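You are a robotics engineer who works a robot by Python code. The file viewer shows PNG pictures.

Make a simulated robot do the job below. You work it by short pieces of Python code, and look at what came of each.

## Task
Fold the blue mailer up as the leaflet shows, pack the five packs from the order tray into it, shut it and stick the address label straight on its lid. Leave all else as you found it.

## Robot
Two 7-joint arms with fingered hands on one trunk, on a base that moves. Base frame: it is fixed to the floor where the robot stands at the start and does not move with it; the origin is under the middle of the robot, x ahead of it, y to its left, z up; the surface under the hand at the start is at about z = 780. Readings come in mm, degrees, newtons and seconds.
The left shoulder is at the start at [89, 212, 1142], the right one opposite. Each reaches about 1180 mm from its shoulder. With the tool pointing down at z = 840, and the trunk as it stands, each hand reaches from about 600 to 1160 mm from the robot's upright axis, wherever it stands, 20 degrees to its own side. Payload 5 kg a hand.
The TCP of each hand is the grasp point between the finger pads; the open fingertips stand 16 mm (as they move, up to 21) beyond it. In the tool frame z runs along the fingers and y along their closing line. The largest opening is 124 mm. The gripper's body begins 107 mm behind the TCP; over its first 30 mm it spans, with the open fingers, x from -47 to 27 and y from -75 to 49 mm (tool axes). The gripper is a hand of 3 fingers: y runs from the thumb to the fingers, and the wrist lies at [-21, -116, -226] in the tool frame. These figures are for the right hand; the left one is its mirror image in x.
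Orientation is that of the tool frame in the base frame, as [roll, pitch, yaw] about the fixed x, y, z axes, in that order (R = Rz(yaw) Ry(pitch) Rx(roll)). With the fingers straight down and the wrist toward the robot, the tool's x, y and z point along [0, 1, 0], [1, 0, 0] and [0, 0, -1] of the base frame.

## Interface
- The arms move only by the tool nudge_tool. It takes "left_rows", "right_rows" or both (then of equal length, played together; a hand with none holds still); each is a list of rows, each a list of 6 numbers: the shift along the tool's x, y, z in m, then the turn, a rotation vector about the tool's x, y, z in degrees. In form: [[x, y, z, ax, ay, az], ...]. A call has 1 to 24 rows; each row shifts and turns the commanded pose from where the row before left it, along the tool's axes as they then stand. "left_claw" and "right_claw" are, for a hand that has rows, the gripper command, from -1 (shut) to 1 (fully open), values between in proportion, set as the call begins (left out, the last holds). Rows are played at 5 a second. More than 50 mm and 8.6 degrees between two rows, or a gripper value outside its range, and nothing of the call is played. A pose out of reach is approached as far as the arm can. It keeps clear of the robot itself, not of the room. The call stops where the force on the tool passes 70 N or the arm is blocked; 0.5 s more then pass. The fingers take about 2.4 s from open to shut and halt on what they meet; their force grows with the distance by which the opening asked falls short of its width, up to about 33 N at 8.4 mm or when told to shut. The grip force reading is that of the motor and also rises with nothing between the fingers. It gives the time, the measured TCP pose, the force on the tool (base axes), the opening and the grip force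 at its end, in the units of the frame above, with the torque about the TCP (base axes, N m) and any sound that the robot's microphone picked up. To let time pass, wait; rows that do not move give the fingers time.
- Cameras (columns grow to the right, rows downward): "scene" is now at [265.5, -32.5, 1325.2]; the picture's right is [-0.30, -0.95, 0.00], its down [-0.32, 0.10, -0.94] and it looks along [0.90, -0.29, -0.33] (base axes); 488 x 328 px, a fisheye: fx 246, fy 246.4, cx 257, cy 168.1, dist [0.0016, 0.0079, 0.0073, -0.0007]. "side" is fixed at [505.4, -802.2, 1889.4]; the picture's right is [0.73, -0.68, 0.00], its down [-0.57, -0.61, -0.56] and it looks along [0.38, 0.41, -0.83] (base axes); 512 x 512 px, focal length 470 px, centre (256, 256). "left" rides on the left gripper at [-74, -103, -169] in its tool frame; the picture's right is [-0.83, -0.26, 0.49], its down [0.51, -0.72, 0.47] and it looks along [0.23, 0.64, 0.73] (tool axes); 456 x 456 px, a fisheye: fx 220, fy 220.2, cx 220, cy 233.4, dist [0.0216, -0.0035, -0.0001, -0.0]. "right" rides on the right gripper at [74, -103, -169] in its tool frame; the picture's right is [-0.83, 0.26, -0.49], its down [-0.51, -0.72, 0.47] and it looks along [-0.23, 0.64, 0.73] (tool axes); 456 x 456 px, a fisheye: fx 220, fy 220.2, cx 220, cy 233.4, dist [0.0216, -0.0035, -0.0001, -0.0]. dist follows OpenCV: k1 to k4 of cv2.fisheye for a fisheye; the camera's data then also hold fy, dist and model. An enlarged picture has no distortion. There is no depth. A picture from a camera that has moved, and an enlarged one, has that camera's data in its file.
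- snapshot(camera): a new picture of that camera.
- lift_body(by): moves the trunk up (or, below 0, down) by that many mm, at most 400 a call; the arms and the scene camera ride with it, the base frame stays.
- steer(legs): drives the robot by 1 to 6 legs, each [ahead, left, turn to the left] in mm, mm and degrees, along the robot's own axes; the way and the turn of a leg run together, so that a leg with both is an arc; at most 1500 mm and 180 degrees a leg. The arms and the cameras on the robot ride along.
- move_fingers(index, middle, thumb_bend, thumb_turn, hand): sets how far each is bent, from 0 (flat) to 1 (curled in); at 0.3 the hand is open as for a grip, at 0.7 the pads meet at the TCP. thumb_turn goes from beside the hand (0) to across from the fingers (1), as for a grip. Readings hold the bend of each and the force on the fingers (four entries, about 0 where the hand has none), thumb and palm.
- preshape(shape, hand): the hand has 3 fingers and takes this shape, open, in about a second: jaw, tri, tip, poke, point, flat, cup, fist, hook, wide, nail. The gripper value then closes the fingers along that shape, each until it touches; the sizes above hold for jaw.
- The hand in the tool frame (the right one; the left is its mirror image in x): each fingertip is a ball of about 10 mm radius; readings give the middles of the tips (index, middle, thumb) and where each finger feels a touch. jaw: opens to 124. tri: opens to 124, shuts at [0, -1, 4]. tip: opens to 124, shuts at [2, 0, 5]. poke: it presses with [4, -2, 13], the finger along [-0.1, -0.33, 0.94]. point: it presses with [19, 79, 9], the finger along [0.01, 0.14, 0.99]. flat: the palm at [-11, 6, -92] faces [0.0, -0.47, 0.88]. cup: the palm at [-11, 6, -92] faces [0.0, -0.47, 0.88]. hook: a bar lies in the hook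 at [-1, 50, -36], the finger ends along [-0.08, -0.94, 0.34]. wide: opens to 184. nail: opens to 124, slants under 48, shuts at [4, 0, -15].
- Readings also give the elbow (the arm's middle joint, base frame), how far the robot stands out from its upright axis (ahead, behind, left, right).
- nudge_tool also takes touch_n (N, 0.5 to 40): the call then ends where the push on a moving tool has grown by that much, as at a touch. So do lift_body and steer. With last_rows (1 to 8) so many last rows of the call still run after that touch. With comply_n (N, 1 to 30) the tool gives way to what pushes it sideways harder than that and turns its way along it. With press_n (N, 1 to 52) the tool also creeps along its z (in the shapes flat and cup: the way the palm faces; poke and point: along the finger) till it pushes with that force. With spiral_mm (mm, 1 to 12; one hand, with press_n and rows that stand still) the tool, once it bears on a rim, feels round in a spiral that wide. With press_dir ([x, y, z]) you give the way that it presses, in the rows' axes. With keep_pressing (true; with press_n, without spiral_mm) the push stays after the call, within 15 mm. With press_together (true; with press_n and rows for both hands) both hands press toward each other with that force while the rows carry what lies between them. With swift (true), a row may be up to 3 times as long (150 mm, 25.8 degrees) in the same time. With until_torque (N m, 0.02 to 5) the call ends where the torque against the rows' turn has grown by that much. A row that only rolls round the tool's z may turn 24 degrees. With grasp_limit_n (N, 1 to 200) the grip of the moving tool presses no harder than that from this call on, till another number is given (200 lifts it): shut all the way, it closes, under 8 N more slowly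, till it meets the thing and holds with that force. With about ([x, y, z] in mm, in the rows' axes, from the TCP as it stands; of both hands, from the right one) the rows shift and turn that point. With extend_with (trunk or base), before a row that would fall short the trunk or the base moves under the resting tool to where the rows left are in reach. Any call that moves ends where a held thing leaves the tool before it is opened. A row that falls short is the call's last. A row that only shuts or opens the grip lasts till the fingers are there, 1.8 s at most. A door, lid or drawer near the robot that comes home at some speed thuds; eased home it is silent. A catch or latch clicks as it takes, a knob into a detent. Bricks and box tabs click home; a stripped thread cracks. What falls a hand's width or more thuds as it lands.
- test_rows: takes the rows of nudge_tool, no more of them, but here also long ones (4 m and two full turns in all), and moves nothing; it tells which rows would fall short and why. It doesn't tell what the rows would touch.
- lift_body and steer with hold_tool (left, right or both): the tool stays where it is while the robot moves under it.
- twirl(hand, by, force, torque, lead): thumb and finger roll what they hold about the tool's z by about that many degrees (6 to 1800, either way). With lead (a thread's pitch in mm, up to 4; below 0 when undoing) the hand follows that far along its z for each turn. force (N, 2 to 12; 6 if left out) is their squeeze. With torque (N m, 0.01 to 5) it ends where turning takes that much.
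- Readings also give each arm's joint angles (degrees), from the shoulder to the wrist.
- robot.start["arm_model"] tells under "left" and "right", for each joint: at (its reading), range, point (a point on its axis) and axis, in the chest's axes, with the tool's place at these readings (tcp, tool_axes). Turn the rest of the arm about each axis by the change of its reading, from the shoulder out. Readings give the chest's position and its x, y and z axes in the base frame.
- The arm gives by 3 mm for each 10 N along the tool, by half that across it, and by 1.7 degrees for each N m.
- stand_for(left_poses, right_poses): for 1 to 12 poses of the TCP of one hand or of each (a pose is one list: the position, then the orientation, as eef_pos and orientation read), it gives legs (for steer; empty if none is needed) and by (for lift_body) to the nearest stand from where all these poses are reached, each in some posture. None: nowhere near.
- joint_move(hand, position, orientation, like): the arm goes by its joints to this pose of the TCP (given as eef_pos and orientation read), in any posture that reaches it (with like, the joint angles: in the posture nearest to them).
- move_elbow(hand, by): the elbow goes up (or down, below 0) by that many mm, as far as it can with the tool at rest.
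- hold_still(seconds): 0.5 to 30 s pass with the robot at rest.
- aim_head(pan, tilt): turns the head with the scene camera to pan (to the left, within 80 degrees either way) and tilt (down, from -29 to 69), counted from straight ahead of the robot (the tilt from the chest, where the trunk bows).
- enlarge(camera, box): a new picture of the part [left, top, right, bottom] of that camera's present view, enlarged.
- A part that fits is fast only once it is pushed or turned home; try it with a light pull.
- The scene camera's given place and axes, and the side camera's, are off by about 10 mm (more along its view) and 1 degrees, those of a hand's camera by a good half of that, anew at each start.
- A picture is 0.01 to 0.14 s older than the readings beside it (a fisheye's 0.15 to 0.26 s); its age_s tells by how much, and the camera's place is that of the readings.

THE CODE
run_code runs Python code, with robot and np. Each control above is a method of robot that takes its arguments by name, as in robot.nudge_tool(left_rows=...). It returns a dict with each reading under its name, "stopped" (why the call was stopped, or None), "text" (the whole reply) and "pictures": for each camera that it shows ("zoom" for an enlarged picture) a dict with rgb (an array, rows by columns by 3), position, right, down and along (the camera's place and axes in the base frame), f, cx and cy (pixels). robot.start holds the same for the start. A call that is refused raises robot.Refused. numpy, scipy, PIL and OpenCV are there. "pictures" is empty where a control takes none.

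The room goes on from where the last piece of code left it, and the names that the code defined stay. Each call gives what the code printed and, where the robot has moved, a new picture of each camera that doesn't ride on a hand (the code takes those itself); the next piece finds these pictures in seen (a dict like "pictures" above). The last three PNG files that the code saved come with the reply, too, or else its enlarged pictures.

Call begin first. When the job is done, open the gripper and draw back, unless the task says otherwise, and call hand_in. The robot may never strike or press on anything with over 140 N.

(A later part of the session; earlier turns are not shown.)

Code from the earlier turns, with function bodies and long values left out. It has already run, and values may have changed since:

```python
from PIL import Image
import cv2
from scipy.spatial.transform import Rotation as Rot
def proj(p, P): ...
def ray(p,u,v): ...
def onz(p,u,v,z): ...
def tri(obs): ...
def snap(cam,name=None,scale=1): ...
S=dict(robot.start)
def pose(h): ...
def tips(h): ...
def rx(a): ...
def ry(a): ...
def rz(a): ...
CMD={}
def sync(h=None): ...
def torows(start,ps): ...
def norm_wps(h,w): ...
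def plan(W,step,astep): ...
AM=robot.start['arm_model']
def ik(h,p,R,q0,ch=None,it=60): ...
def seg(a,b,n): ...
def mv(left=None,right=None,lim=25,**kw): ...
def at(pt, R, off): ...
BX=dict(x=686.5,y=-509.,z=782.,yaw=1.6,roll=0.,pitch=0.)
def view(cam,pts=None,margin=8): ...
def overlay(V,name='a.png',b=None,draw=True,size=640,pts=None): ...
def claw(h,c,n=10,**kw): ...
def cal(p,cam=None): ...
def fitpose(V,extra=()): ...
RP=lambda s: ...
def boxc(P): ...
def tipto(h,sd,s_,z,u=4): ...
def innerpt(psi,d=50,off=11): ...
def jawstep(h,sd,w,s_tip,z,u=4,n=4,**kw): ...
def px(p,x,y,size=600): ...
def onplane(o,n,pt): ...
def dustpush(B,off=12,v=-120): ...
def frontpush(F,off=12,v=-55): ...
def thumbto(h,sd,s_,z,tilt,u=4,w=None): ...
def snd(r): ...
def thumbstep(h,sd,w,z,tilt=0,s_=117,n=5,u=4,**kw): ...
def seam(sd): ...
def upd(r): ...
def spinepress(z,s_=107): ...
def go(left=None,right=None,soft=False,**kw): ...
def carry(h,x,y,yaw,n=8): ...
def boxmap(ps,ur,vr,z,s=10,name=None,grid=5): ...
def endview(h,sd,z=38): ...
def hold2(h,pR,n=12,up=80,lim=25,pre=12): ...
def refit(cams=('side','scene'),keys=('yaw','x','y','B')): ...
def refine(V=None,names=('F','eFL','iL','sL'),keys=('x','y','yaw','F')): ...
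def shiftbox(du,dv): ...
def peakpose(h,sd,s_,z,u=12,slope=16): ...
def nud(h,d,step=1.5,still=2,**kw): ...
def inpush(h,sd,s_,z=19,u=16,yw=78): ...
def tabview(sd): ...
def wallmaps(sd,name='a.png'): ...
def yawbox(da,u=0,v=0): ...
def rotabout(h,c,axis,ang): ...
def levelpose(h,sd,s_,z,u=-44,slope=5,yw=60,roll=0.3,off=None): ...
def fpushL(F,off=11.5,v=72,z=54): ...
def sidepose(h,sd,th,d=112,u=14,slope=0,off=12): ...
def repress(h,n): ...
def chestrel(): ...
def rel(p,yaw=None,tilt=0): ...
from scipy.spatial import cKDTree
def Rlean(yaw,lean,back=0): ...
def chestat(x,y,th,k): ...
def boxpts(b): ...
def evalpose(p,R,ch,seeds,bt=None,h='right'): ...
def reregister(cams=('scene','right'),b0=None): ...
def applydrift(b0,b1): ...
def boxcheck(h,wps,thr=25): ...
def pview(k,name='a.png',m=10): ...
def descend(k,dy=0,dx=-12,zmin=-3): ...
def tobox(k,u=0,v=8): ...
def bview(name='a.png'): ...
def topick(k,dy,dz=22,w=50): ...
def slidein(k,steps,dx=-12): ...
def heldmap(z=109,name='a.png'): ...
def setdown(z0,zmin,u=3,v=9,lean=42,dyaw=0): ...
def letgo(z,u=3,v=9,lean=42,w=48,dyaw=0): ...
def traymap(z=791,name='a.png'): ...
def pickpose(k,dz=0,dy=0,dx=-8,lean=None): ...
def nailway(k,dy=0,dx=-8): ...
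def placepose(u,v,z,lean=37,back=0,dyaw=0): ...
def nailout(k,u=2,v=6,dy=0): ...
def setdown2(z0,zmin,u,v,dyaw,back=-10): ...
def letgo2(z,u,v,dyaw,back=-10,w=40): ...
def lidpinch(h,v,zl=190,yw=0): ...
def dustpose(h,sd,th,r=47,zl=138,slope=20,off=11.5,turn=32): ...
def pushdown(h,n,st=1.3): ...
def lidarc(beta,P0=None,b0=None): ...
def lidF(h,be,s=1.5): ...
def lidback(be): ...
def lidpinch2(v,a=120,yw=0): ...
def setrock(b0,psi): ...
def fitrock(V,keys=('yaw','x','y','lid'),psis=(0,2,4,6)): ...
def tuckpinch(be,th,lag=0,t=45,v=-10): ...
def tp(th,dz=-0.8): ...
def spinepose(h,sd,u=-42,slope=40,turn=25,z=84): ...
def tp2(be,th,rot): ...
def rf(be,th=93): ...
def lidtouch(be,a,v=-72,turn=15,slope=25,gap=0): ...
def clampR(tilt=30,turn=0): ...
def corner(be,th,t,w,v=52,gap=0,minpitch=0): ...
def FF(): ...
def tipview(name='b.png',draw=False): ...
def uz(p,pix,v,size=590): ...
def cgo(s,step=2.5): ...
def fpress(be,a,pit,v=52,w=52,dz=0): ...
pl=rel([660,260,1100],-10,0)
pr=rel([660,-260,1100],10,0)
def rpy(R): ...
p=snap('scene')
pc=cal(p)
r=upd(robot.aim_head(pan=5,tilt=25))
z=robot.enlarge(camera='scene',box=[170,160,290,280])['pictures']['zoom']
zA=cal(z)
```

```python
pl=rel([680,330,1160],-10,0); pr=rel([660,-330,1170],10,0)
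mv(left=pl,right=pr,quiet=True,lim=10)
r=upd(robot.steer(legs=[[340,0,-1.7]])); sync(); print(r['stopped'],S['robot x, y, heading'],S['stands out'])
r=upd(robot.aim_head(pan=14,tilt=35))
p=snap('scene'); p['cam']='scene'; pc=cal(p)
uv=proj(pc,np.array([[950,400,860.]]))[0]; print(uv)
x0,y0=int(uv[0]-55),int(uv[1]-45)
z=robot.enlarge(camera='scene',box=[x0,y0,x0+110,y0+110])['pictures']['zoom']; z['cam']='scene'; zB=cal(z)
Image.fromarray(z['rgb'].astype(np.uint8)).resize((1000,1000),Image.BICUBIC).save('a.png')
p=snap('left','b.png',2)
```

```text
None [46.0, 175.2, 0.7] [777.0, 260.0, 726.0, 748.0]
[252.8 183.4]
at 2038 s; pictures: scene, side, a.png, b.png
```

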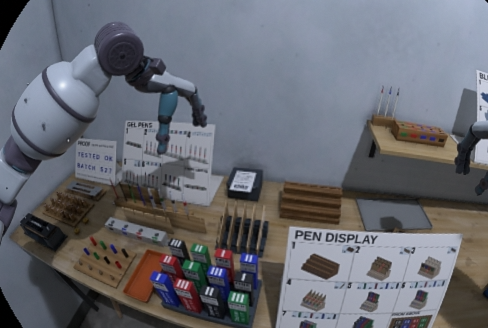

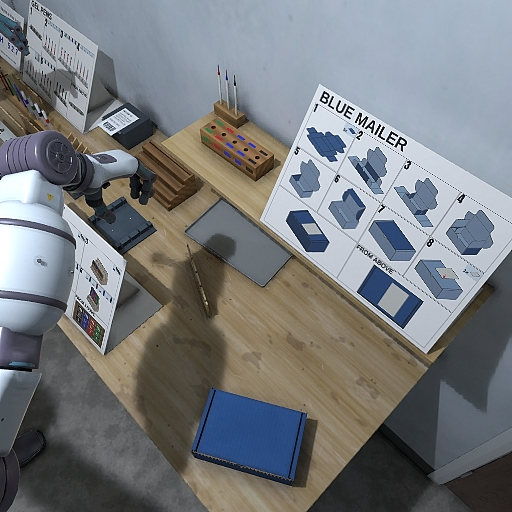

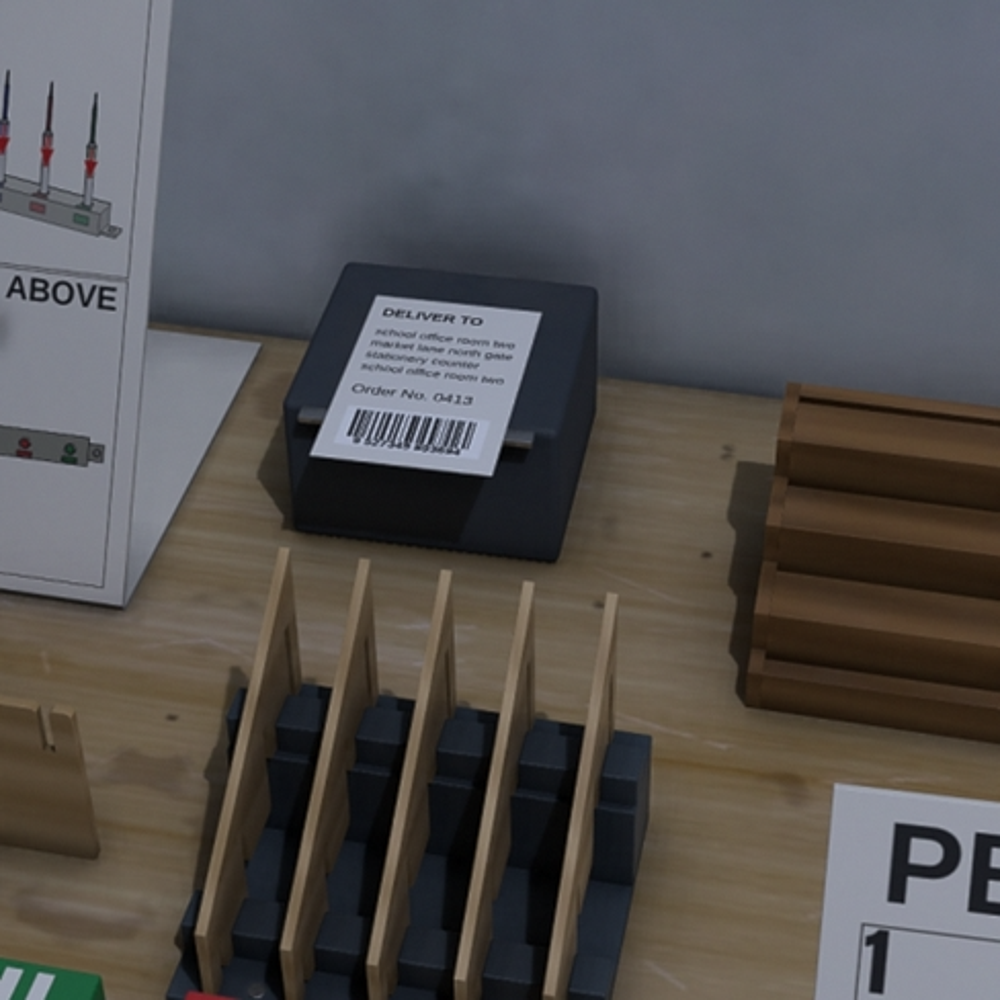

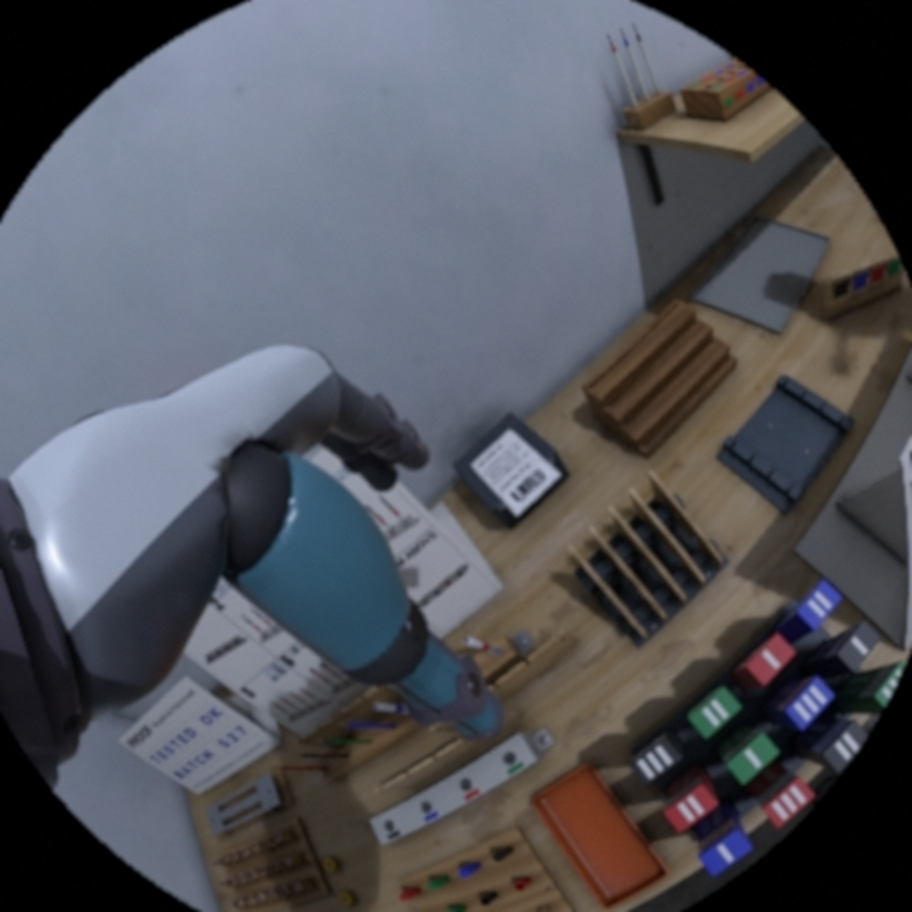

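```python
pts=[np.array([x,y,z]) for x in(720,1100) for y in(230,540) for z in(781,900)]
zL=view('left',pts,margin=2); zR=view('right',pts,margin=2)
overlay([zL],'a.png',size=1000,draw=False); overlay([zR],'b.png',size=1000,draw=False)
print(zL['position'],zR['position'],zB['position'])
```

```text
[ 609.9  442.9 1326.9] [ 597.9 -101.5 1330. ] [ 290.5  204.1 1402.9]
at 2041 s; pictures: a.png, b.png
```

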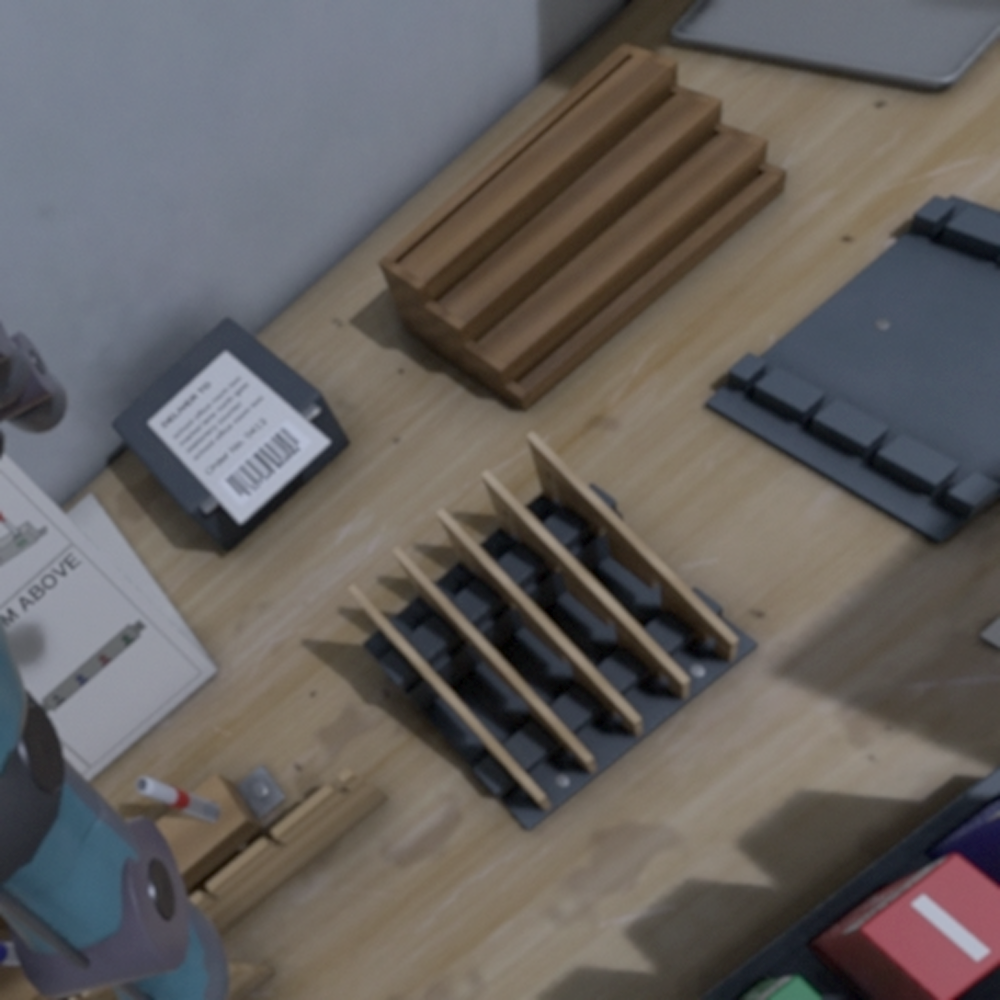

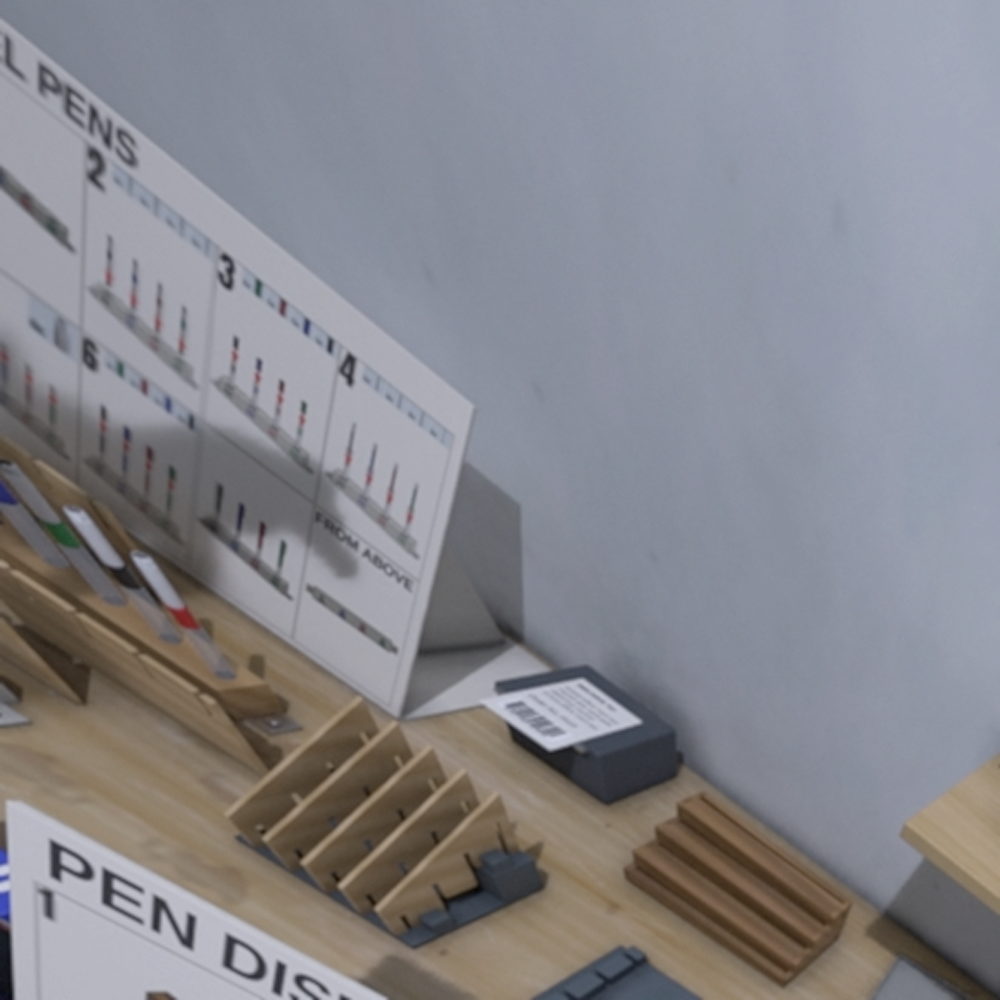

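```python
def ob(p,uv,size=1000):
    s=p['rgb'].shape[1]/size; return (p,(uv[0]+0.5)*s-0.5,(uv[1]+0.5)*s-0.5)
K={'lab BL':[(376,295),(148,423),(582,678)],'lab BR':[(542,312),(227,351),(643,722)],'lab FR':[(493,476),(331,442),(551,752)],'lab FL':[(309,456),(240,525),(483,701)],
'rackL top':[(285,548),(353,588),(360,698)],'rackR top':[(612,594),(532,435),(498,795)],'rackL front':[(204,936),(545,806),(227,812)],'rackR front':[(551,997),(733,652),(376,910)],
'step FL bot':[(745,705),(525,409),(625,873)],'step BL top':[(790,383),(380,263),(699,793)],'disp FR bot':[(556,561),(349,441),(607,802)],'disp BR top':[(597,288),(228,319),(676,733)],
'gel FR bot':[(124,606),(217,673),(399,718)]}
KP={}
for k,(a,b_,c) in K.items():
    X,e=tri([ob(zB,a),ob(zL,b_),ob(zR,c)]); KP[k]=X; print(k,X.round(1),np.round(e,1))
print('gel top',ray(*ob(zR,(473,405))), 'pen board TL',tri([ob(zB,(834,785)),ob(zR,(8,801))]))
p=snap('scene'); p['cam']='scene'; pc=cal(p)
print('gel top',tri([(pc,215,124),ob(zR,(473,405))]))
Lc=[KP['lab '+k] for k in('BL','BR','FR','FL')]; print([round(np.linalg.norm(Lc[i]-Lc[(i+1)%4]),1) for i in range(4)])
```

```text
lab BL [1017.9  484.1  853.5] [2.4 1.2 1.2]
lab BR [1025.3  408.3  852.8] [1.9 0.6 1.4]
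lab FR [912.3 397.8 851.2] [1.1 1.  0.8]
lab FL [907.9 474.9 849.7] [1.7 1.1 1.9]
rackL top [808.6 444.  893. ] [1.4 0.8 0.7]
rackR top [817.1 325.4 891.2] [0.3 0.8 0.8]
rackL front [696.6 437.1 820.8] [2.9 3.1 2.8]
rackR front [704.8 320.2 816.6] [3.1 2.6 0.8]
step FL bot [886.2 286.7 782.7] [4.1 0.7 3.7]
step BL top [994.3 293.2 857.6] [2.1 2.5 2.4]
disp FR bot [948.6 381.8 781.1] [3.7 0.8 2.9]
disp BR top [1054.7  391.   846.7] [1.6 1.2 1. ]
gel FR bot [870.1 549.9 781.8] [2.9 2.4 1.5]
gel top [ 0.5  0.8 -0.3] pen board TL (array([ 615.2,  227.8, 1042.9]), [np.float64(0.4072553352382562), np.float64(0.40725533523829455)])
gel top (array([1015.9,  556.2, 1044.4]), [np.float64(0.2583885222808672), np.float64(0.2583885222809747)])
[np.float64(76.2), np.float64(113.5), np.float64(77.2), np.float64(110.4)]
at 2043 s; pictures: none, as the robot has not moved
```

```python
pts=[np.array([x,y,z]) for x in(690,900) for y in(470,660) for z in(781,930)]
Zs=[view(c,pts,margin=2) for c in('scene','left','right')]
overlay(Zs,'a.png',size=600,draw=False)
pts=[np.array([x,y,z]) for x in(480,660) for y in(270,560) for z in(850,960)]
Zp=[view(c,pts,margin=2) for c in('scene','left')]
overlay(Zp,'b.png',size=700,draw=False)
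```

```text
at 2048 s; pictures: a.png, b.png
```

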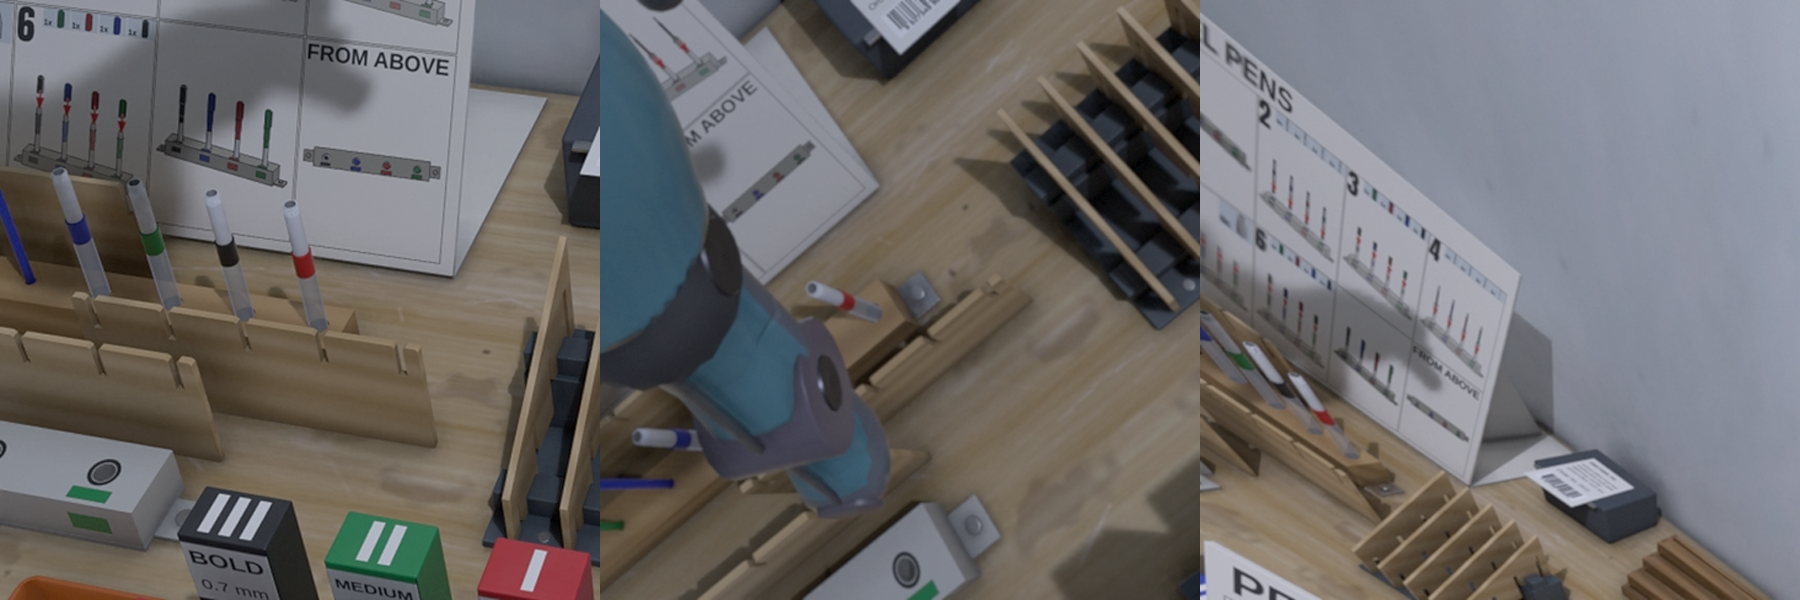

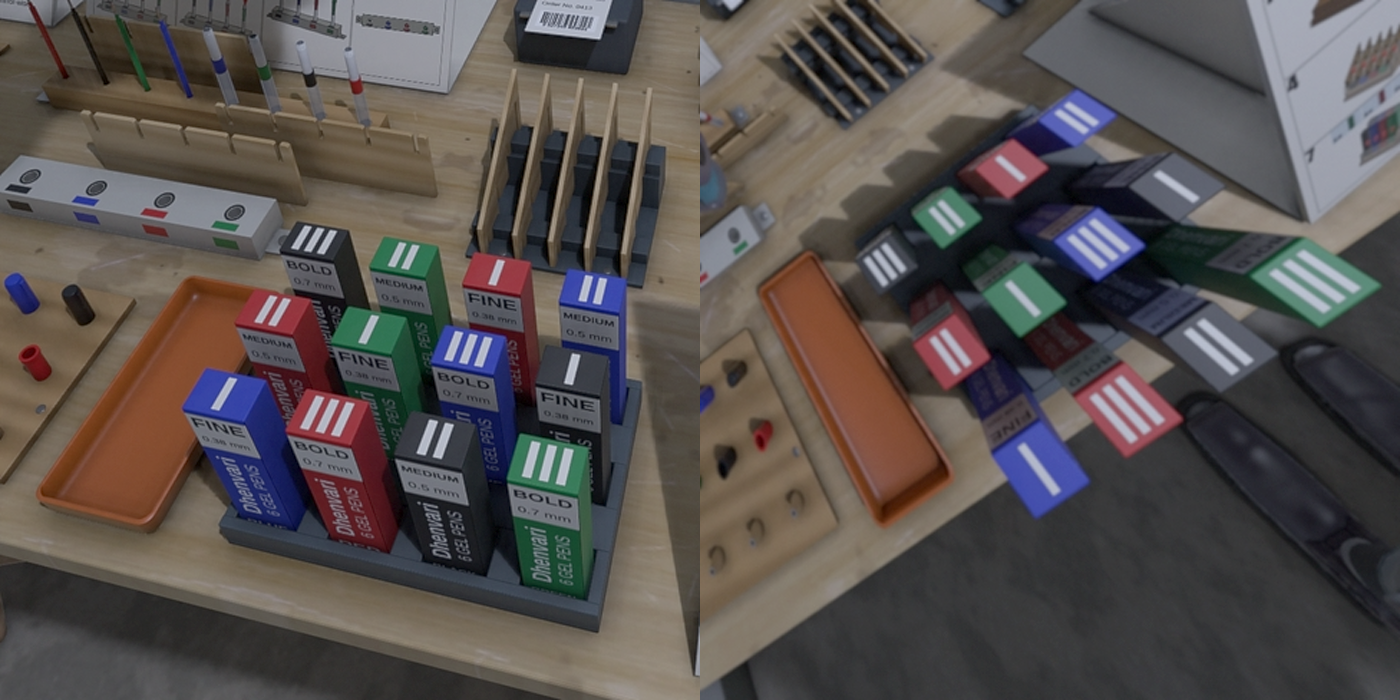

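```python
K2={'redpen':[(291,205),(212,289),(95,376)],'slot top':[(419,346),(400,276)],'slot bot':[(436,444),(430,298)],'stand':[(353,311),(279,279)],'blackpen':[(211,193),None,(52,343)],'slot2 bot':[(222,459),(330,457)]}
for k,a in K2.items():
    X,e=tri([ob(z_,q,600) for z_,q in zip(Zs,a) if q is not None]); KP[k]=X; print(k,X.round(1),np.round(e,1))
for k,a in {'black':[(315,240),(185,265)],'redF':[(497,272),(310,168)],'blueM':[(593,290),(373,118)],'blueF':[(225,392),(340,468)],'greenB':[(550,462),(613,280)]}.items():
    X,e=tri([ob(z_,q,700) for z_,q in zip(Zp,a)]); KP[k]=X; print(k,X.round(1),np.round(e,1))
```

```text
redpen [788.  591.  899.8] [2.6 1.9 0.9]
slot top [748.6 502.8 855.3] [1.2 1.2]
slot bot [750.4 504.7 776.7] [1.2 1.2]
stand [806.1 579.  805.1] [1.2 1.2]
blackpen [785.6 634.6 902.1] [2.1 2.1]
slot2 bot [709.2 611.8 779.2] [2. 2.]
black [582.6 490.6 932.6] [1.4 1.4]
redF [591.5 368.3 932.1] [0.4 0.4]
blueM [596.4 307.7 929.7] [0.3 0.3]
blueF [480.4 482.4 935.7] [0.9 0.9]
greenB [493.1 299.6 933.1] [0.4 0.4]
at 2048 s; pictures: none, as the robot has not moved
```

```python
def quad(a,b,c,d,st=4):
    a,b,c,d=map(lambda x:np.array(x,float),(a,b,c,d)); n=int(max(np.linalg.norm(b-a),np.linalg.norm(c-d))/st)+2; m=int(max(np.linalg.norm(d-a),np.linalg.norm(c-b))/st)+2
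    s,t=np.meshgrid(np.linspace(0,1,n),np.linspace(0,1,m)); s=s.reshape(-1,1); t=t.reshape(-1,1)
    return (a*(1-s)+b*s)*(1-t)+(d*(1-s)+c*s)*t
def cub(o,yaw,lx,ly,z0,z1,st=5):
    R=rz(yaw); o=np.array([o[0],o[1],0.]); c=[o+R@np.array(v) for v in([0,0,0],[lx,0,0],[lx,ly,0],[0,ly,0])]; Z0=np.array([0,0,z0]);Z1=np.array([0,0,z1])
    return np.vstack([quad(*[x+Z1 for x in c],st)]+[quad(c[i]+Z0,c[(i+1)%4]+Z0,c[(i+1)%4]+Z1,c[i]+Z1,st) for i in range(4)])
OB={}
OB['rack']=np.vstack([quad((811+2.1*i,445.5-29.7*i,781),(811+2.1*i,445.5-29.7*i,894),(697+2.1*i,438-29.7*i,821),(697+2.1*i,438-29.7*i,781),3) for i in range(5)]+[cub((700,303),4.3,125,157,781,822)])
OB['slot']=np.vstack([quad((751,502,781),(751,502,857),(733,740,857),(733,740,781)),quad((710,610,781),(710,610,855),(693,830,855),(693,830,781))])
OB['pens']=np.vstack([cub((772,572),4.3,38,330,781,807)]+[seg([788-3.2*i,591+44*i,800],[788-3.2*i,591+44*i,904],20)+[dx,dy,0] for i in range(8) for dx,dy in((5,0),(0,-5),(-5,0))])
OB['boxes']=cub((470,275),4.3,142,232,781,938)
OB['gel']=quad((870,548,782),(1016,555,1046),(986,950,1046),(840,943,782),6)
OB['disp']=np.vstack([cub((947,380),4.5,112,122,781,850),cub((939,388),4.5,10,103,843,850,3)])
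OB['step']=np.vstack([cub((903+30*i,70+2*i),4.3,30,220,781,803+19*i) for i in range(4)])
OB['board']=quad((465,232,781),(615,230,1045),(635,-190,1045),(485,-188,781),6)
OB['bench']=quad((460,-100,781),(1100,-100,781),(1100,900,781),(460,900,781),6)
OT={k:cKDTree(v) for k,v in OB.items()}
def hand2(h,w):
    m=np.array([1 if h=='right' else -1,1,1.]); y=w/2+10
    L=[(np.array([[-21,-116,-226.],[5,-116,-226],[-47,-116,-226]]),46,'wrist'),(seg([-12,-80,-165],[-8,-45,-135],3),36,'palm'),
       (seg([11,-45,-135],[11,38,-93],6),20,'palm'),(seg([-17,-45,-135],[-17,38,-93],6),20,'palm'),(np.array([[74,-103,-172.],[45,-108,-195]]),24,'cam')]
    for x,n in((9,'index'),(-16,'middle')):
        pip=[x,31+0.62*y,-42]; dip=[x,11+0.9*y,-15]
        L+=[(seg([x,46,-86],pip,6),13.5,n),(seg(pip,dip,3),13,n),(np.array([[x,y,5.]]),11,n+'tip')]
    L+=[(seg([8,-35,-105],[3,-25-0.6*y,-55],4),22,'thumb'),(seg([3,-25-0.6*y,-50],[0,-y,3],6),13,'thumb')]
    return np.vstack([l[0] for l in L])*m,np.concatenate([[l[1]]*len(l[0]) for l in L]),sum([[l[2]]*len(l[0]) for l in L],[])
def hclear(h,p,R,w,skip=()):
    P,r,nm=hand2(h,w); C=p+P@R.T; out={}
    for k,t in OT.items():
        d=t.query(C)[0]-r
        if k=='disp': d[[n.endswith('tip') for n in nm]]+=6
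        i=d.argmin(); out[k]=(round(d[i]),nm[i])
    return out
LAB=dict(c=(KP['lab FL']+KP['lab FR'])/2,yaw=4.3); LAB['c'][2]=851.5
Rflip=np.array([[0,0,1.],[-1,0,0],[0,-1,0]])   # z ahead, y down (thumb on top)
def labpose(off,yaw,pitch,roll=0,depth=13):
    pt=LAB['c']+rz(LAB['yaw'])@np.array([depth,off,0]); R=rz(LAB['yaw']+yaw)@ry(pitch)@rx(roll)@Rflip
    return at(pt,R,[0,0,4])
for h in('left','right'):
    res_=[]
    for off in (-20,-10,0,10,18,24):
        for yaw in range(-45,91,5):
            for pitch in (12,18,24):
                p,R=labpose(off,yaw,pitch); c=hclear(h,p,R,20); m=min(v[0] for k,v in c.items() if k!='disp')
                res_.append((m,off,yaw,pitch,{k:v for k,v in c.items() if v[0]<25}))
    res_.sort(key=lambda x:-x[0])
    for r in [x for x in res_ if x[2]<0][:6]+[x for x in res_ if x[2]>0][:3]: print(h,r)
```

```text
left (32, 18, -45, 24, {'disp': (8, 'thumb')})
left (32, 24, -40, 24, {'disp': (8, 'thumb')})
left (31, 10, -45, 24, {'disp': (8, 'thumb')})
left (30, 18, -45, 18, {'disp': (9, 'indextip')})
left (29, 18, -40, 24, {'disp': (8, 'thumb')})
left (28, 24, -45, 24, {'disp': (8, 'thumb')})
left (36, 0, 65, 24, {'disp': (1, 'middle')})
left (36, 10, 65, 24, {'disp': (1, 'middle')})
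left (36, 10, 70, 24, {'disp': (-1, 'middle')})
right (32, 10, -45, 24, {'disp': (7, 'middletip')})
right (32, 18, -40, 24, {'disp': (7, 'middletip')})
right (31, 24, -35, 24, {'disp': (8, 'thumb')})
right (30, 0, -45, 24, {'disp': (7, 'middletip')})
right (29, 10, -45, 18, {'disp': (7, 'middletip')})
right (29, 10, -40, 24, {'disp': (7, 'middletip')})
right (36, 0, 70, 24, {'disp': (4, 'index')})
right (36, 10, 70, 24, {'disp': (4, 'index')})
right (36, 10, 75, 24, {'disp': (2, 'index')})
at 2048 s; pictures: none, as the robot has not moved
```

```python
for a in [(14,-25,20),(14,-30,20),(18,-30,20),(18,-30,16),(14,-35,18)]:
    p,R=labpose(*a,depth=14); print(a,{k:v for k,v in hclear('left',p,R,20).items() if v[0]<50})
pg,Rg=labpose(17,-30,19,depth=14)
rng=np.random.default_rng(1); rg=np.array(AM['left']['range']); sols=[]
def armclear(pts):
    fa=seg(pts[3],pts[5],8)[:-1]; ua=seg(pts[1],pts[3],5); C=np.vstack([fa,ua]); r=np.r_[[55,55,60,72,76,70,50],[58]*5]
    return min((round((t.query(C)[0]-r).min()),k) for k,t in OT.items())
for i in range(60):
    q0=np.r_[S['left_joint angles'][:4]+rng.normal(size=4)*20,rng.uniform(-150,150),rng.uniform(-90,90),rng.uniform(-160,160)]
    q,e,pts=ik('left',pg,Rg,np.clip(q0,rg[:,0]+5,rg[:,1]-5),it=100)
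    if e<1: sols.append((round(np.minimum(q-rg[:,0],rg[:,1]-q).min()),q.round(0).tolist(),pts[3].round(0).tolist(),armclear(pts)))
sols.sort(key=lambda x:-x[0])
for s in sols[:14]: print(s)
print(S['left_joint angles'])
```

```text
(14, -25, 20) {'rack': (7, 'middle'), 'disp': (8, 'thumb'), 'bench': (32, 'index')}
(14, -30, 20) {'rack': (11, 'middle'), 'disp': (8, 'thumb'), 'bench': (32, 'index')}
(18, -30, 20) {'rack': (13, 'palm'), 'gel': (49, 'index'), 'disp': (8, 'thumb'), 'bench': (32, 'index')}
(18, -30, 16) {'rack': (7, 'palm'), 'slot': (49, 'palm'), 'gel': (48, 'index'), 'disp': (9, 'thumb'), 'bench': (28, 'index')}
(14, -35, 18) {'rack': (14, 'palm'), 'gel': (46, 'index'), 'disp': (9, 'thumb'), 'bench': (30, 'index')}
(50, [96.0, 54.0, -89.0, 93.0, -114.0, 43.0, 20.0], [401.0, 757.0, 1152.0], (87, 'boxes'))
(50, [96.0, 54.0, -89.0, 93.0, -114.0, 43.0, 20.0], [401.0, 757.0, 1153.0], (87, 'boxes'))
(50, [102.0, 54.0, -97.0, 93.0, -112.0, 40.0, 22.0], [409.0, 756.0, 1176.0], (94, 'boxes'))
(49, [92.0, 54.0, -83.0, 93.0, -115.0, 45.0, 18.0], [395.0, 756.0, 1135.0], (83, 'boxes'))
(48, [87.0, 54.0, -76.0, 93.0, -116.0, 48.0, 16.0], [388.0, 753.0, 1111.0], (76, 'boxes'))
(47, [85.0, 53.0, -72.0, 93.0, -117.0, 50.0, 15.0], [384.0, 751.0, 1101.0], (73, 'boxes'))
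(47, [85.0, 53.0, -73.0, 93.0, -117.0, 49.0, 16.0], [385.0, 752.0, 1105.0], (74, 'boxes'))
(46, [83.0, 53.0, -69.0, 93.0, -118.0, 51.0, 15.0], [382.0, 750.0, 1092.0], (70, 'boxes'))
(46, [83.0, 53.0, -70.0, 93.0, -118.0, 51.0, 15.0], [382.0, 750.0, 1093.0], (70, 'boxes'))
(46, [84.0, 53.0, -71.0, 93.0, -118.0, 50.0, 15.0], [383.0, 751.0, 1097.0], (72, 'boxes'))
(45, [79.0, 52.0, -64.0, 93.0, -119.0, 54.0, 13.0], [376.0, 744.0, 1073.0], (65, 'boxes'))
(45, [80.0, 52.0, -66.0, 93.0, -119.0, 53.0, 13.0], [378.0, 746.0, 1080.0], (67, 'boxes'))
(44, [77.0, 51.0, -61.0, 93.0, -120.0, 55.0, 12.0], [374.0, 742.0, 1065.0], (62, 'boxes'))
(44, [106.0, 54.0, -103.0, 93.0, -111.0, 37.0, 24.0], [416.0, 754.0, 1195.0], (99, 'boxes'))
[86.9, 63.7, -36.4, 117.5, 69.3, -88.9, 32.3]
at 2048 s; pictures: none, as the robot has not moved
```

```python
pg,Rg=labpose(20,-35,22,depth=15)
hd=rz(LAB['yaw']-35)@np.array([1,0,0.])
for d,up in ((0,0),(20,0),(42,0),(42,30),(42,80)):
    print(d,up,{k:v for k,v in hclear('left',pg-hd*d+[0,0,up],Rg,22).items() if v[0]<40})
ph=np.array([770,510,1120.])
q,e,pts=ik('left',ph,Rg,[96,54,-89,93,-114,43,20],it=100); print(q.round(0),e,pts[3].round(0))
claw('left',-1+2*22/124,n=10)
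r=upd(robot.joint_move(hand='left',position=[float(x) for x in ph],orientation=rpy(Rg),like=[float(x) for x in q])); sync('left'); print(r['stopped'],S['left_joint angles'],S['left_elbow'],pose('left')[0],S['left_contact_force'],S['chest position'])
```

```text
0 0 {'rack': (23, 'palm'), 'disp': (9, 'thumb'), 'bench': (33, 'middle')}
20 0 {'rack': (20, 'middle'), 'slot': (37, 'palm'), 'disp': (17, 'thumb'), 'bench': (33, 'index')}
42 0 {'rack': (18, 'middle'), 'slot': (19, 'palm'), 'pens': (24, 'palm'), 'disp': (31, 'thumb'), 'bench': (33, 'index')}
42 30 {'rack': (34, 'middle'), 'slot': (27, 'palm'), 'pens': (26, 'palm')}
42 80 {'pens': (35, 'palm')}
[114.  75. -81. 117. -93.  67.  12.] 0.04815363096445289 [ 266.  842. 1256.]
left claw -0.6451612903225806 w 20.2 grip 0.1 [[-7.3, 20.6, 5.0], [14.5, 21.1, 5.1], [0.5, -21.9, 3.8]] [0.1, 0.0, 0.0, 0.0, 0.0, 0.0] None
None [110.4, 75.0, -76.3, 117.1, -93.5, 67.6, 11.7] [267.6, 844.2, 1248.9] [ 769.9  510.3 1119.5] [-0.4, 0.4, -0.2] [94.9, 175.9, 1263.5]
at 2059 s; pictures: scene, side
```

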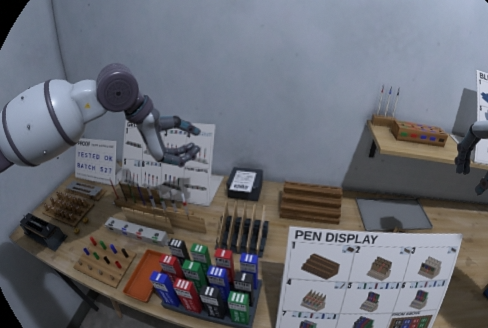

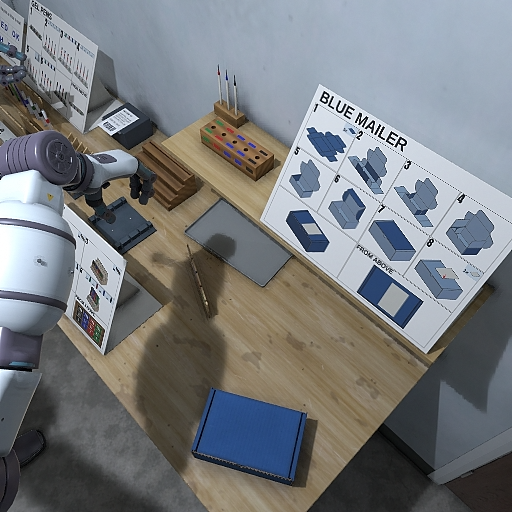

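```python
def pathclear(h,wps,w,thr=40):
    out={}; q=np.array(S[h+'_joint angles'])
    for p,R in plan({h:norm_wps(h,wps)},15,5)[h]:
        for k,v in hclear(h,p,R,w).items():
            if v[0]<min(thr,out.get(k,(1e9,))[0]): out[k]=v
        q,e,pts=ik(h,p,R,q); a=armclear(pts)
        if a[0]<min(80,out.get('arm',(1e9,))[0]): out['arm']=a
    return out
pre=pg-hd*42
wl=[(pre+[0,0,200],Rg),(pre+[0,0,90],Rg)]
print(pathclear('left',wl,22)); print(robot.test_rows(left_rows=torows(CMD['left'],wl+[(pre,Rg),(pg,Rg)]))['text'].split('\n')[0])
go(left=wl,step=15,quiet=True); print(S['left_contact_force'],S['left_joint angles'])
def handoverlay(Z,h,w,name,size=600,extra=None):
    p,R=pose(h); P,r,nm=hand2(h,w); C=p+P@R.T; ims=[]
    for z in Z:
        s=size/z['rgb'].shape[0]; im=cv2.resize(z['rgb'].astype(np.uint8),None,fx=s,fy=s,interpolation=cv2.INTER_CUBIC); im=(255*(im/255.)**0.8).astype(np.uint8)
        m=np.zeros(im.shape[:2],np.uint8)
        if z['cam']!=h:
            for c,rr,uv in zip(C,r,proj(z,C)*s): cv2.circle(m,(int(uv[0]),int(uv[1])),int(rr*z['f']*s/((c-z['position'])@z['along'])),255,-1)
            cs,_=cv2.findContours(m,cv2.RETR_LIST,cv2.CHAIN_APPROX_NONE); cv2.drawContours(im,cs,-1,(255,255,0),1)
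        if extra is not None:
            for uv in proj(z,extra)*s: cv2.circle(im,(int(uv[0]),int(uv[1])),3,(255,0,0),-1)
        ims.append(im)
    Image.fromarray(np.hstack(ims)).save(name)
pts=[np.array([x,y,z]) for x in(720,1000) for y in(400,620) for z in(800,1100)]
Zh=[view(c,pts,margin=2) for c in('scene','right')]+[view('left',[np.array([x,y,z]) for x in(780,1040) for y in(380,520) for z in(800,940)],margin=2)]
handoverlay(Zh,'left',22,'a.png',extra=np.array(Lc+[KP['rackL top'],KP['redpen'],KP['slot top']]))
```

```text
{}
every row is in reach
[-0.4, 0.2, 0.2] [99.3, 60.8, -82.2, 99.4, -104.0, 53.8, 9.5]
at 2064 s; pictures: scene, side, a.png
```

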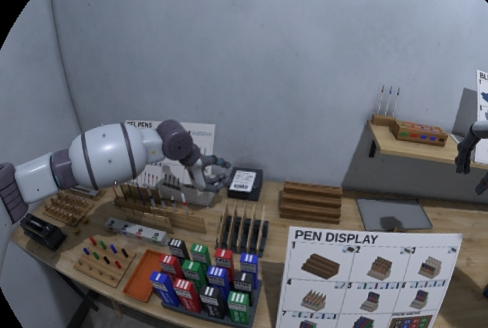

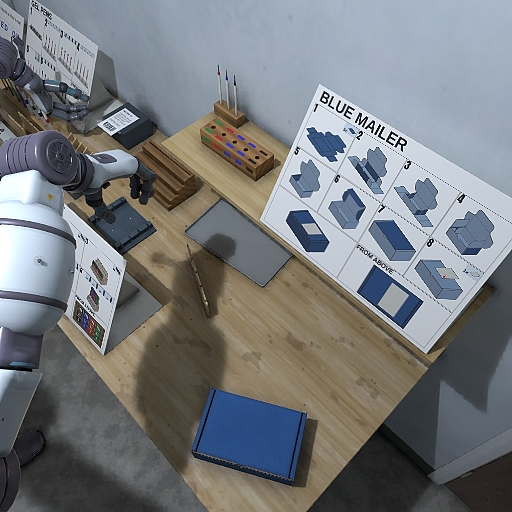

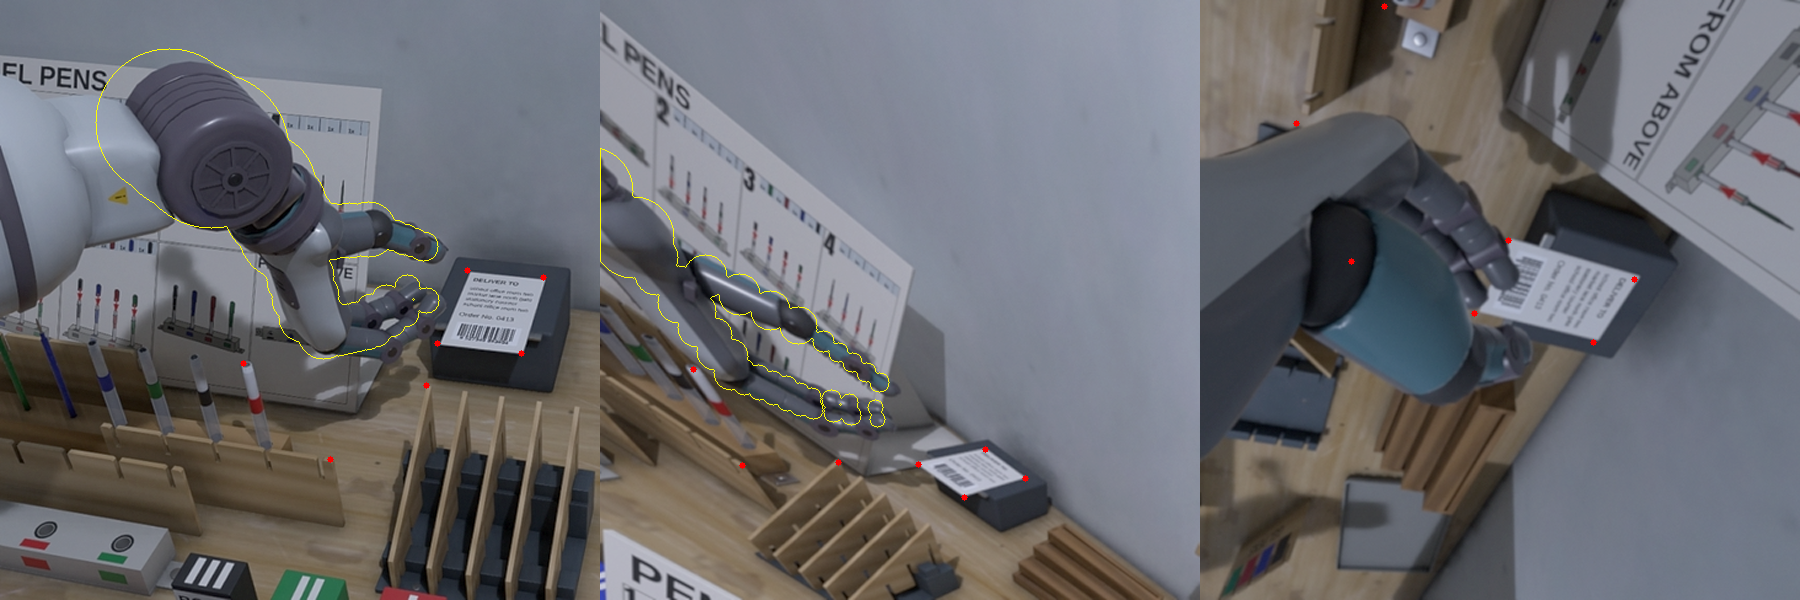

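```python
_h2=hand2
def hand2(h,w):
    P,r,nm=_h2(h,w); m=np.array([1 if h=='right' else -1,1,1.]); y=w/2+10
    E=np.vstack([seg([-16,48,-86],[-16,45+0.62*y,-38],5),seg([-16,45+0.62*y,-38],[-16,21+0.9*y,-10],3)])*m
    return np.vstack([P,E]),np.r_[r,[13]*len(E)],nm+['middle']*len(E)
print(pathclear('left',[(pre,Rg),(pg,Rg)],22))
r=go(left=(pre+[0,0,30],Rg),step=6,touch_n=5,quiet=True,soft=True); print(r['stopped'],S['left_contact_force'])
pts=[np.array([x,y,z]) for x in(740,960) for y in(420,600) for z in(790,960)]
Zh=[view(c,pts,margin=2) for c in('scene','right')]+[view('left',[np.array([x,y,z]) for x in(820,1000) for y in(390,520) for z in(820,900)],margin=2)]
handoverlay(Zh,'left',22,'a.png',extra=np.array(Lc+[KP['rackL top'],KP['redpen'],KP['slot top']]))
```

```text
{'rack': (18, 'middle'), 'pens': (24, 'palm'), 'slot': (19, 'palm'), 'bench': (20, 'middle'), 'disp': (9, 'thumb')}
None [-0.6, 0.4, 0.2]
at 2066 s; pictures: scene, side, a.png
```

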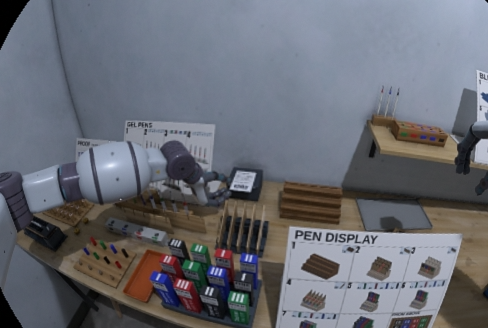

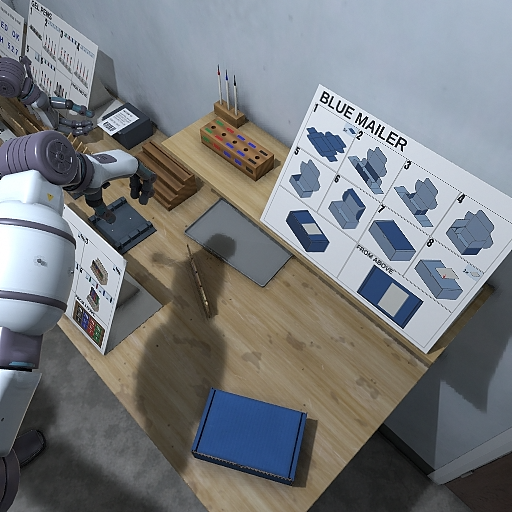

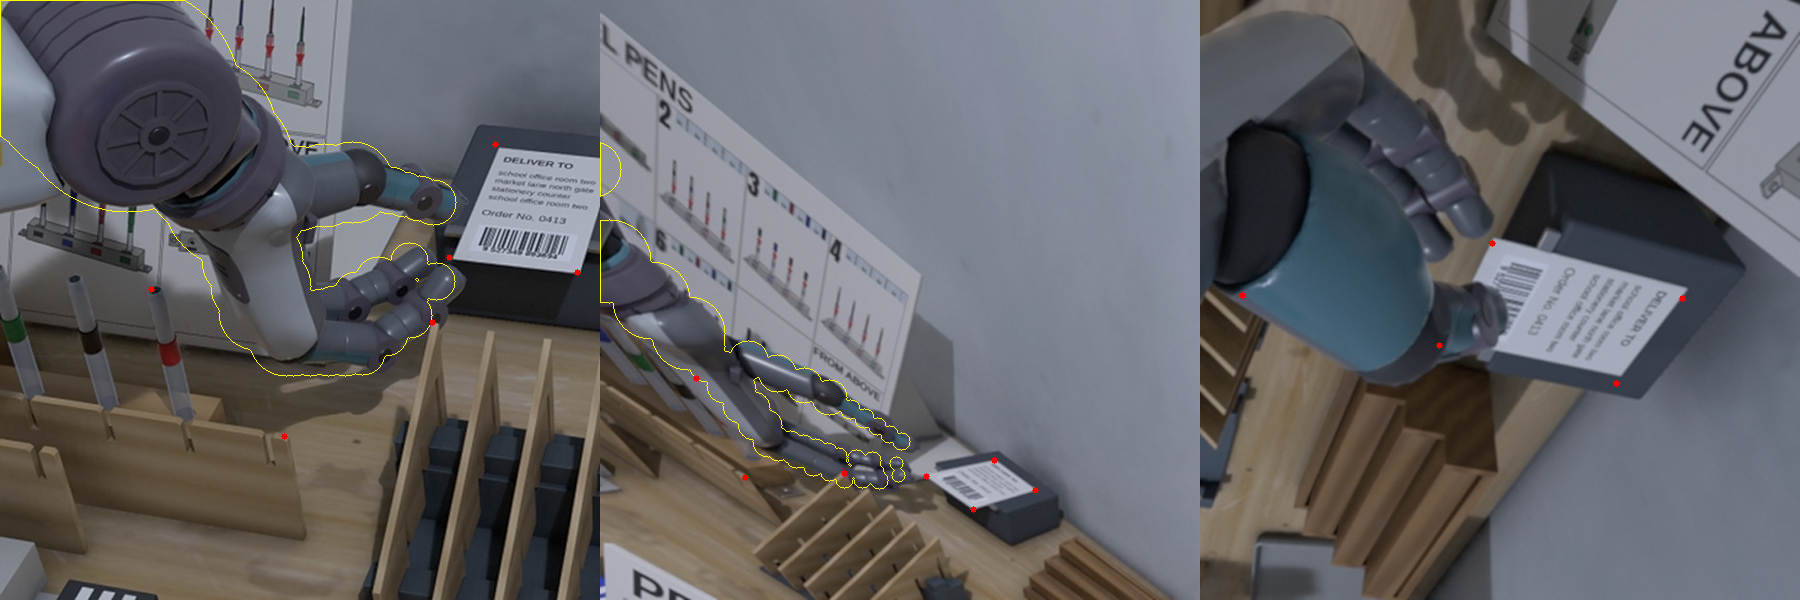

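```python
Lp=np.array(Lc)
zl1=view('left',Lp,margin=10)
r=go(left=(pre,Rg),step=4,touch_n=5,quiet=True,soft=True); print(r['stopped'],S['left_contact_force'])
upd(robot.hold_still(seconds=0.5))
zl2=view('left',Lp,margin=10); zs2=view('scene',Lp,margin=10); zr2=view('right',Lp,margin=10)
def labelcorners(z,guess,thr=None):
    # sub-pixel edges of the white label from the projected guess
    g=cv2.cvtColor(z['rgb'].astype(np.uint8),cv2.COLOR_RGB2GRAY).astype(np.float32); g=cv2.GaussianBlur(g,(0,0),1.0)
    uv=proj(z,guess); c=uv.mean(0); lines=[]
    for i in range(4):
        a,b=uv[i],uv[(i+1)%4]; d=(b-a)/np.linalg.norm(b-a); n=np.array([-d[1],d[0]]); n*=np.sign(n@(a-c)); P=[]
        for t in np.linspace(0.06,0.94,40):
            ss=np.arange(-14,14.01,0.25); Q=a+(b-a)*t+ss[:,None]*n
            v=cv2.remap(g,Q[:,0].astype(np.float32)[None],Q[:,1].astype(np.float32)[None],cv2.INTER_LINEAR)[0]
            gr=-(v[4:]-v[:-4]); w=np.where(v[:-4]>0.6*np.percentile(g,97),gr,0); j=w.argmax()
            if w[j]>6: P.append(Q[j+2])
        P=np.array(P); best=None; rs=np.random.default_rng(0)
        if len(P)<6: lines.append(None); continue
        for _ in range(200):
            i1,i2=rs.choice(len(P),2,replace=False); dd=P[i2]-P[i1]
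            if np.linalg.norm(dd)<10: continue
            dd/=np.linalg.norm(dd)
            if abs(dd@d)<0.985: continue
            inl=np.abs((P-P[i1])@[-dd[1],dd[0]])<0.8
            if best is None or inl.sum()>best.sum(): best=inl
        lines.append(P[best] if best is not None and best.sum()>=6 else None)
    return lines
def labelmodel(x,Lw=75.5,Ll=114.6):
    R=rz(x[3])@ry(x[4])@rx(x[5]); return np.array(x[:3])+np.array([[Ll/2,Lw/2,0],[Ll/2,-Lw/2,0],[-Ll/2,-Lw/2,0],[-Ll/2,Lw/2,0]])@R.T
from scipy.optimize import least_squares
def fitlabel(Z,x0,free=(0,1,2,3,4,5),size=False,it=2):
    x=np.r_[np.array(x0,float)[:6],75.5,114.6] if len(x0)==6 else np.array(x0,float); free=list(free)+([6,7] if size else [])
    for _ in range(it):
        E=[labelcorners(z,labelmodel(x,x[6],x[7])) for z in Z]
        def f(y):
            xx=x.copy(); xx[free]=y; M=labelmodel(xx,xx[6],xx[7]); out=[]
            for z,ls in zip(Z,E):
                uv=proj(z,M); sc=np.linalg.norm(M.mean(0)-z['position'])/z['f']
                for i,P in enumerate(ls):
                    if P is None: continue
                    a,b=uv[i],uv[(i+1)%4]; d=(b-a)/np.linalg.norm(b-a); out.append(((P-a)@[-d[1],d[0]])*sc)
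            return np.concatenate(out)
        r=least_squares(f,x[free],loss='soft_l1',f_scale=0.7); x[free]=r.x
    print('label',x.round(1),'rms',np.sqrt(np.mean(r.fun**2)).round(2),[[0 if P is None else len(P) for P in ls] for ls in E]); return x
def laboverlay(Z,x,name,size=590,extra=None):
    ims=[]
    for z in Z:
        s=size/z['rgb'].shape[0]; im=cv2.resize(z['rgb'].astype(np.uint8),None,fx=s,fy=s,interpolation=cv2.INTER_CUBIC)
        uv=(proj(z,labelmodel(x,x[6],x[7]))+0.5)*s-0.5; cv2.polylines(im,[np.round(uv*16).astype(np.int32)],True,(255,0,0),1,cv2.LINE_AA,4)
        if extra is not None:
            for q in proj(z,extra)*s: cv2.circle(im,(int(q[0]),int(q[1])),3,(0,255,0),-1)
        ims.append(im)
    Image.fromarray(np.hstack(ims)).save(name)
x0=np.r_[Lp.mean(0),4.3,0,0]
xl=fitlabel([zl1,zl2],x0,free=(0,1,2,3))
xa=fitlabel([zl1,zl2,zs2,zr2],x0,size=True)
laboverlay([zl2,zs2,zr2],xl,'a.png',extra=tips('left'))
```

```text
None [0.0, 0.5, 0.8]
label [965.7 446.5 851.    5.2   0.    0.   75.5 114.6] rms 0.69 [[40, 30, 16, 40], [40, 40, 14, 37]]
label [966.8 445.4 850.3   5.2   0.1   0.   77.  114.3] rms 1.84 [[40, 30, 16, 40], [40, 40, 14, 38], [39, 40, 35, 32], [40, 40, 37, 34]]
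at 2069 s; pictures: scene, side, a.png
```

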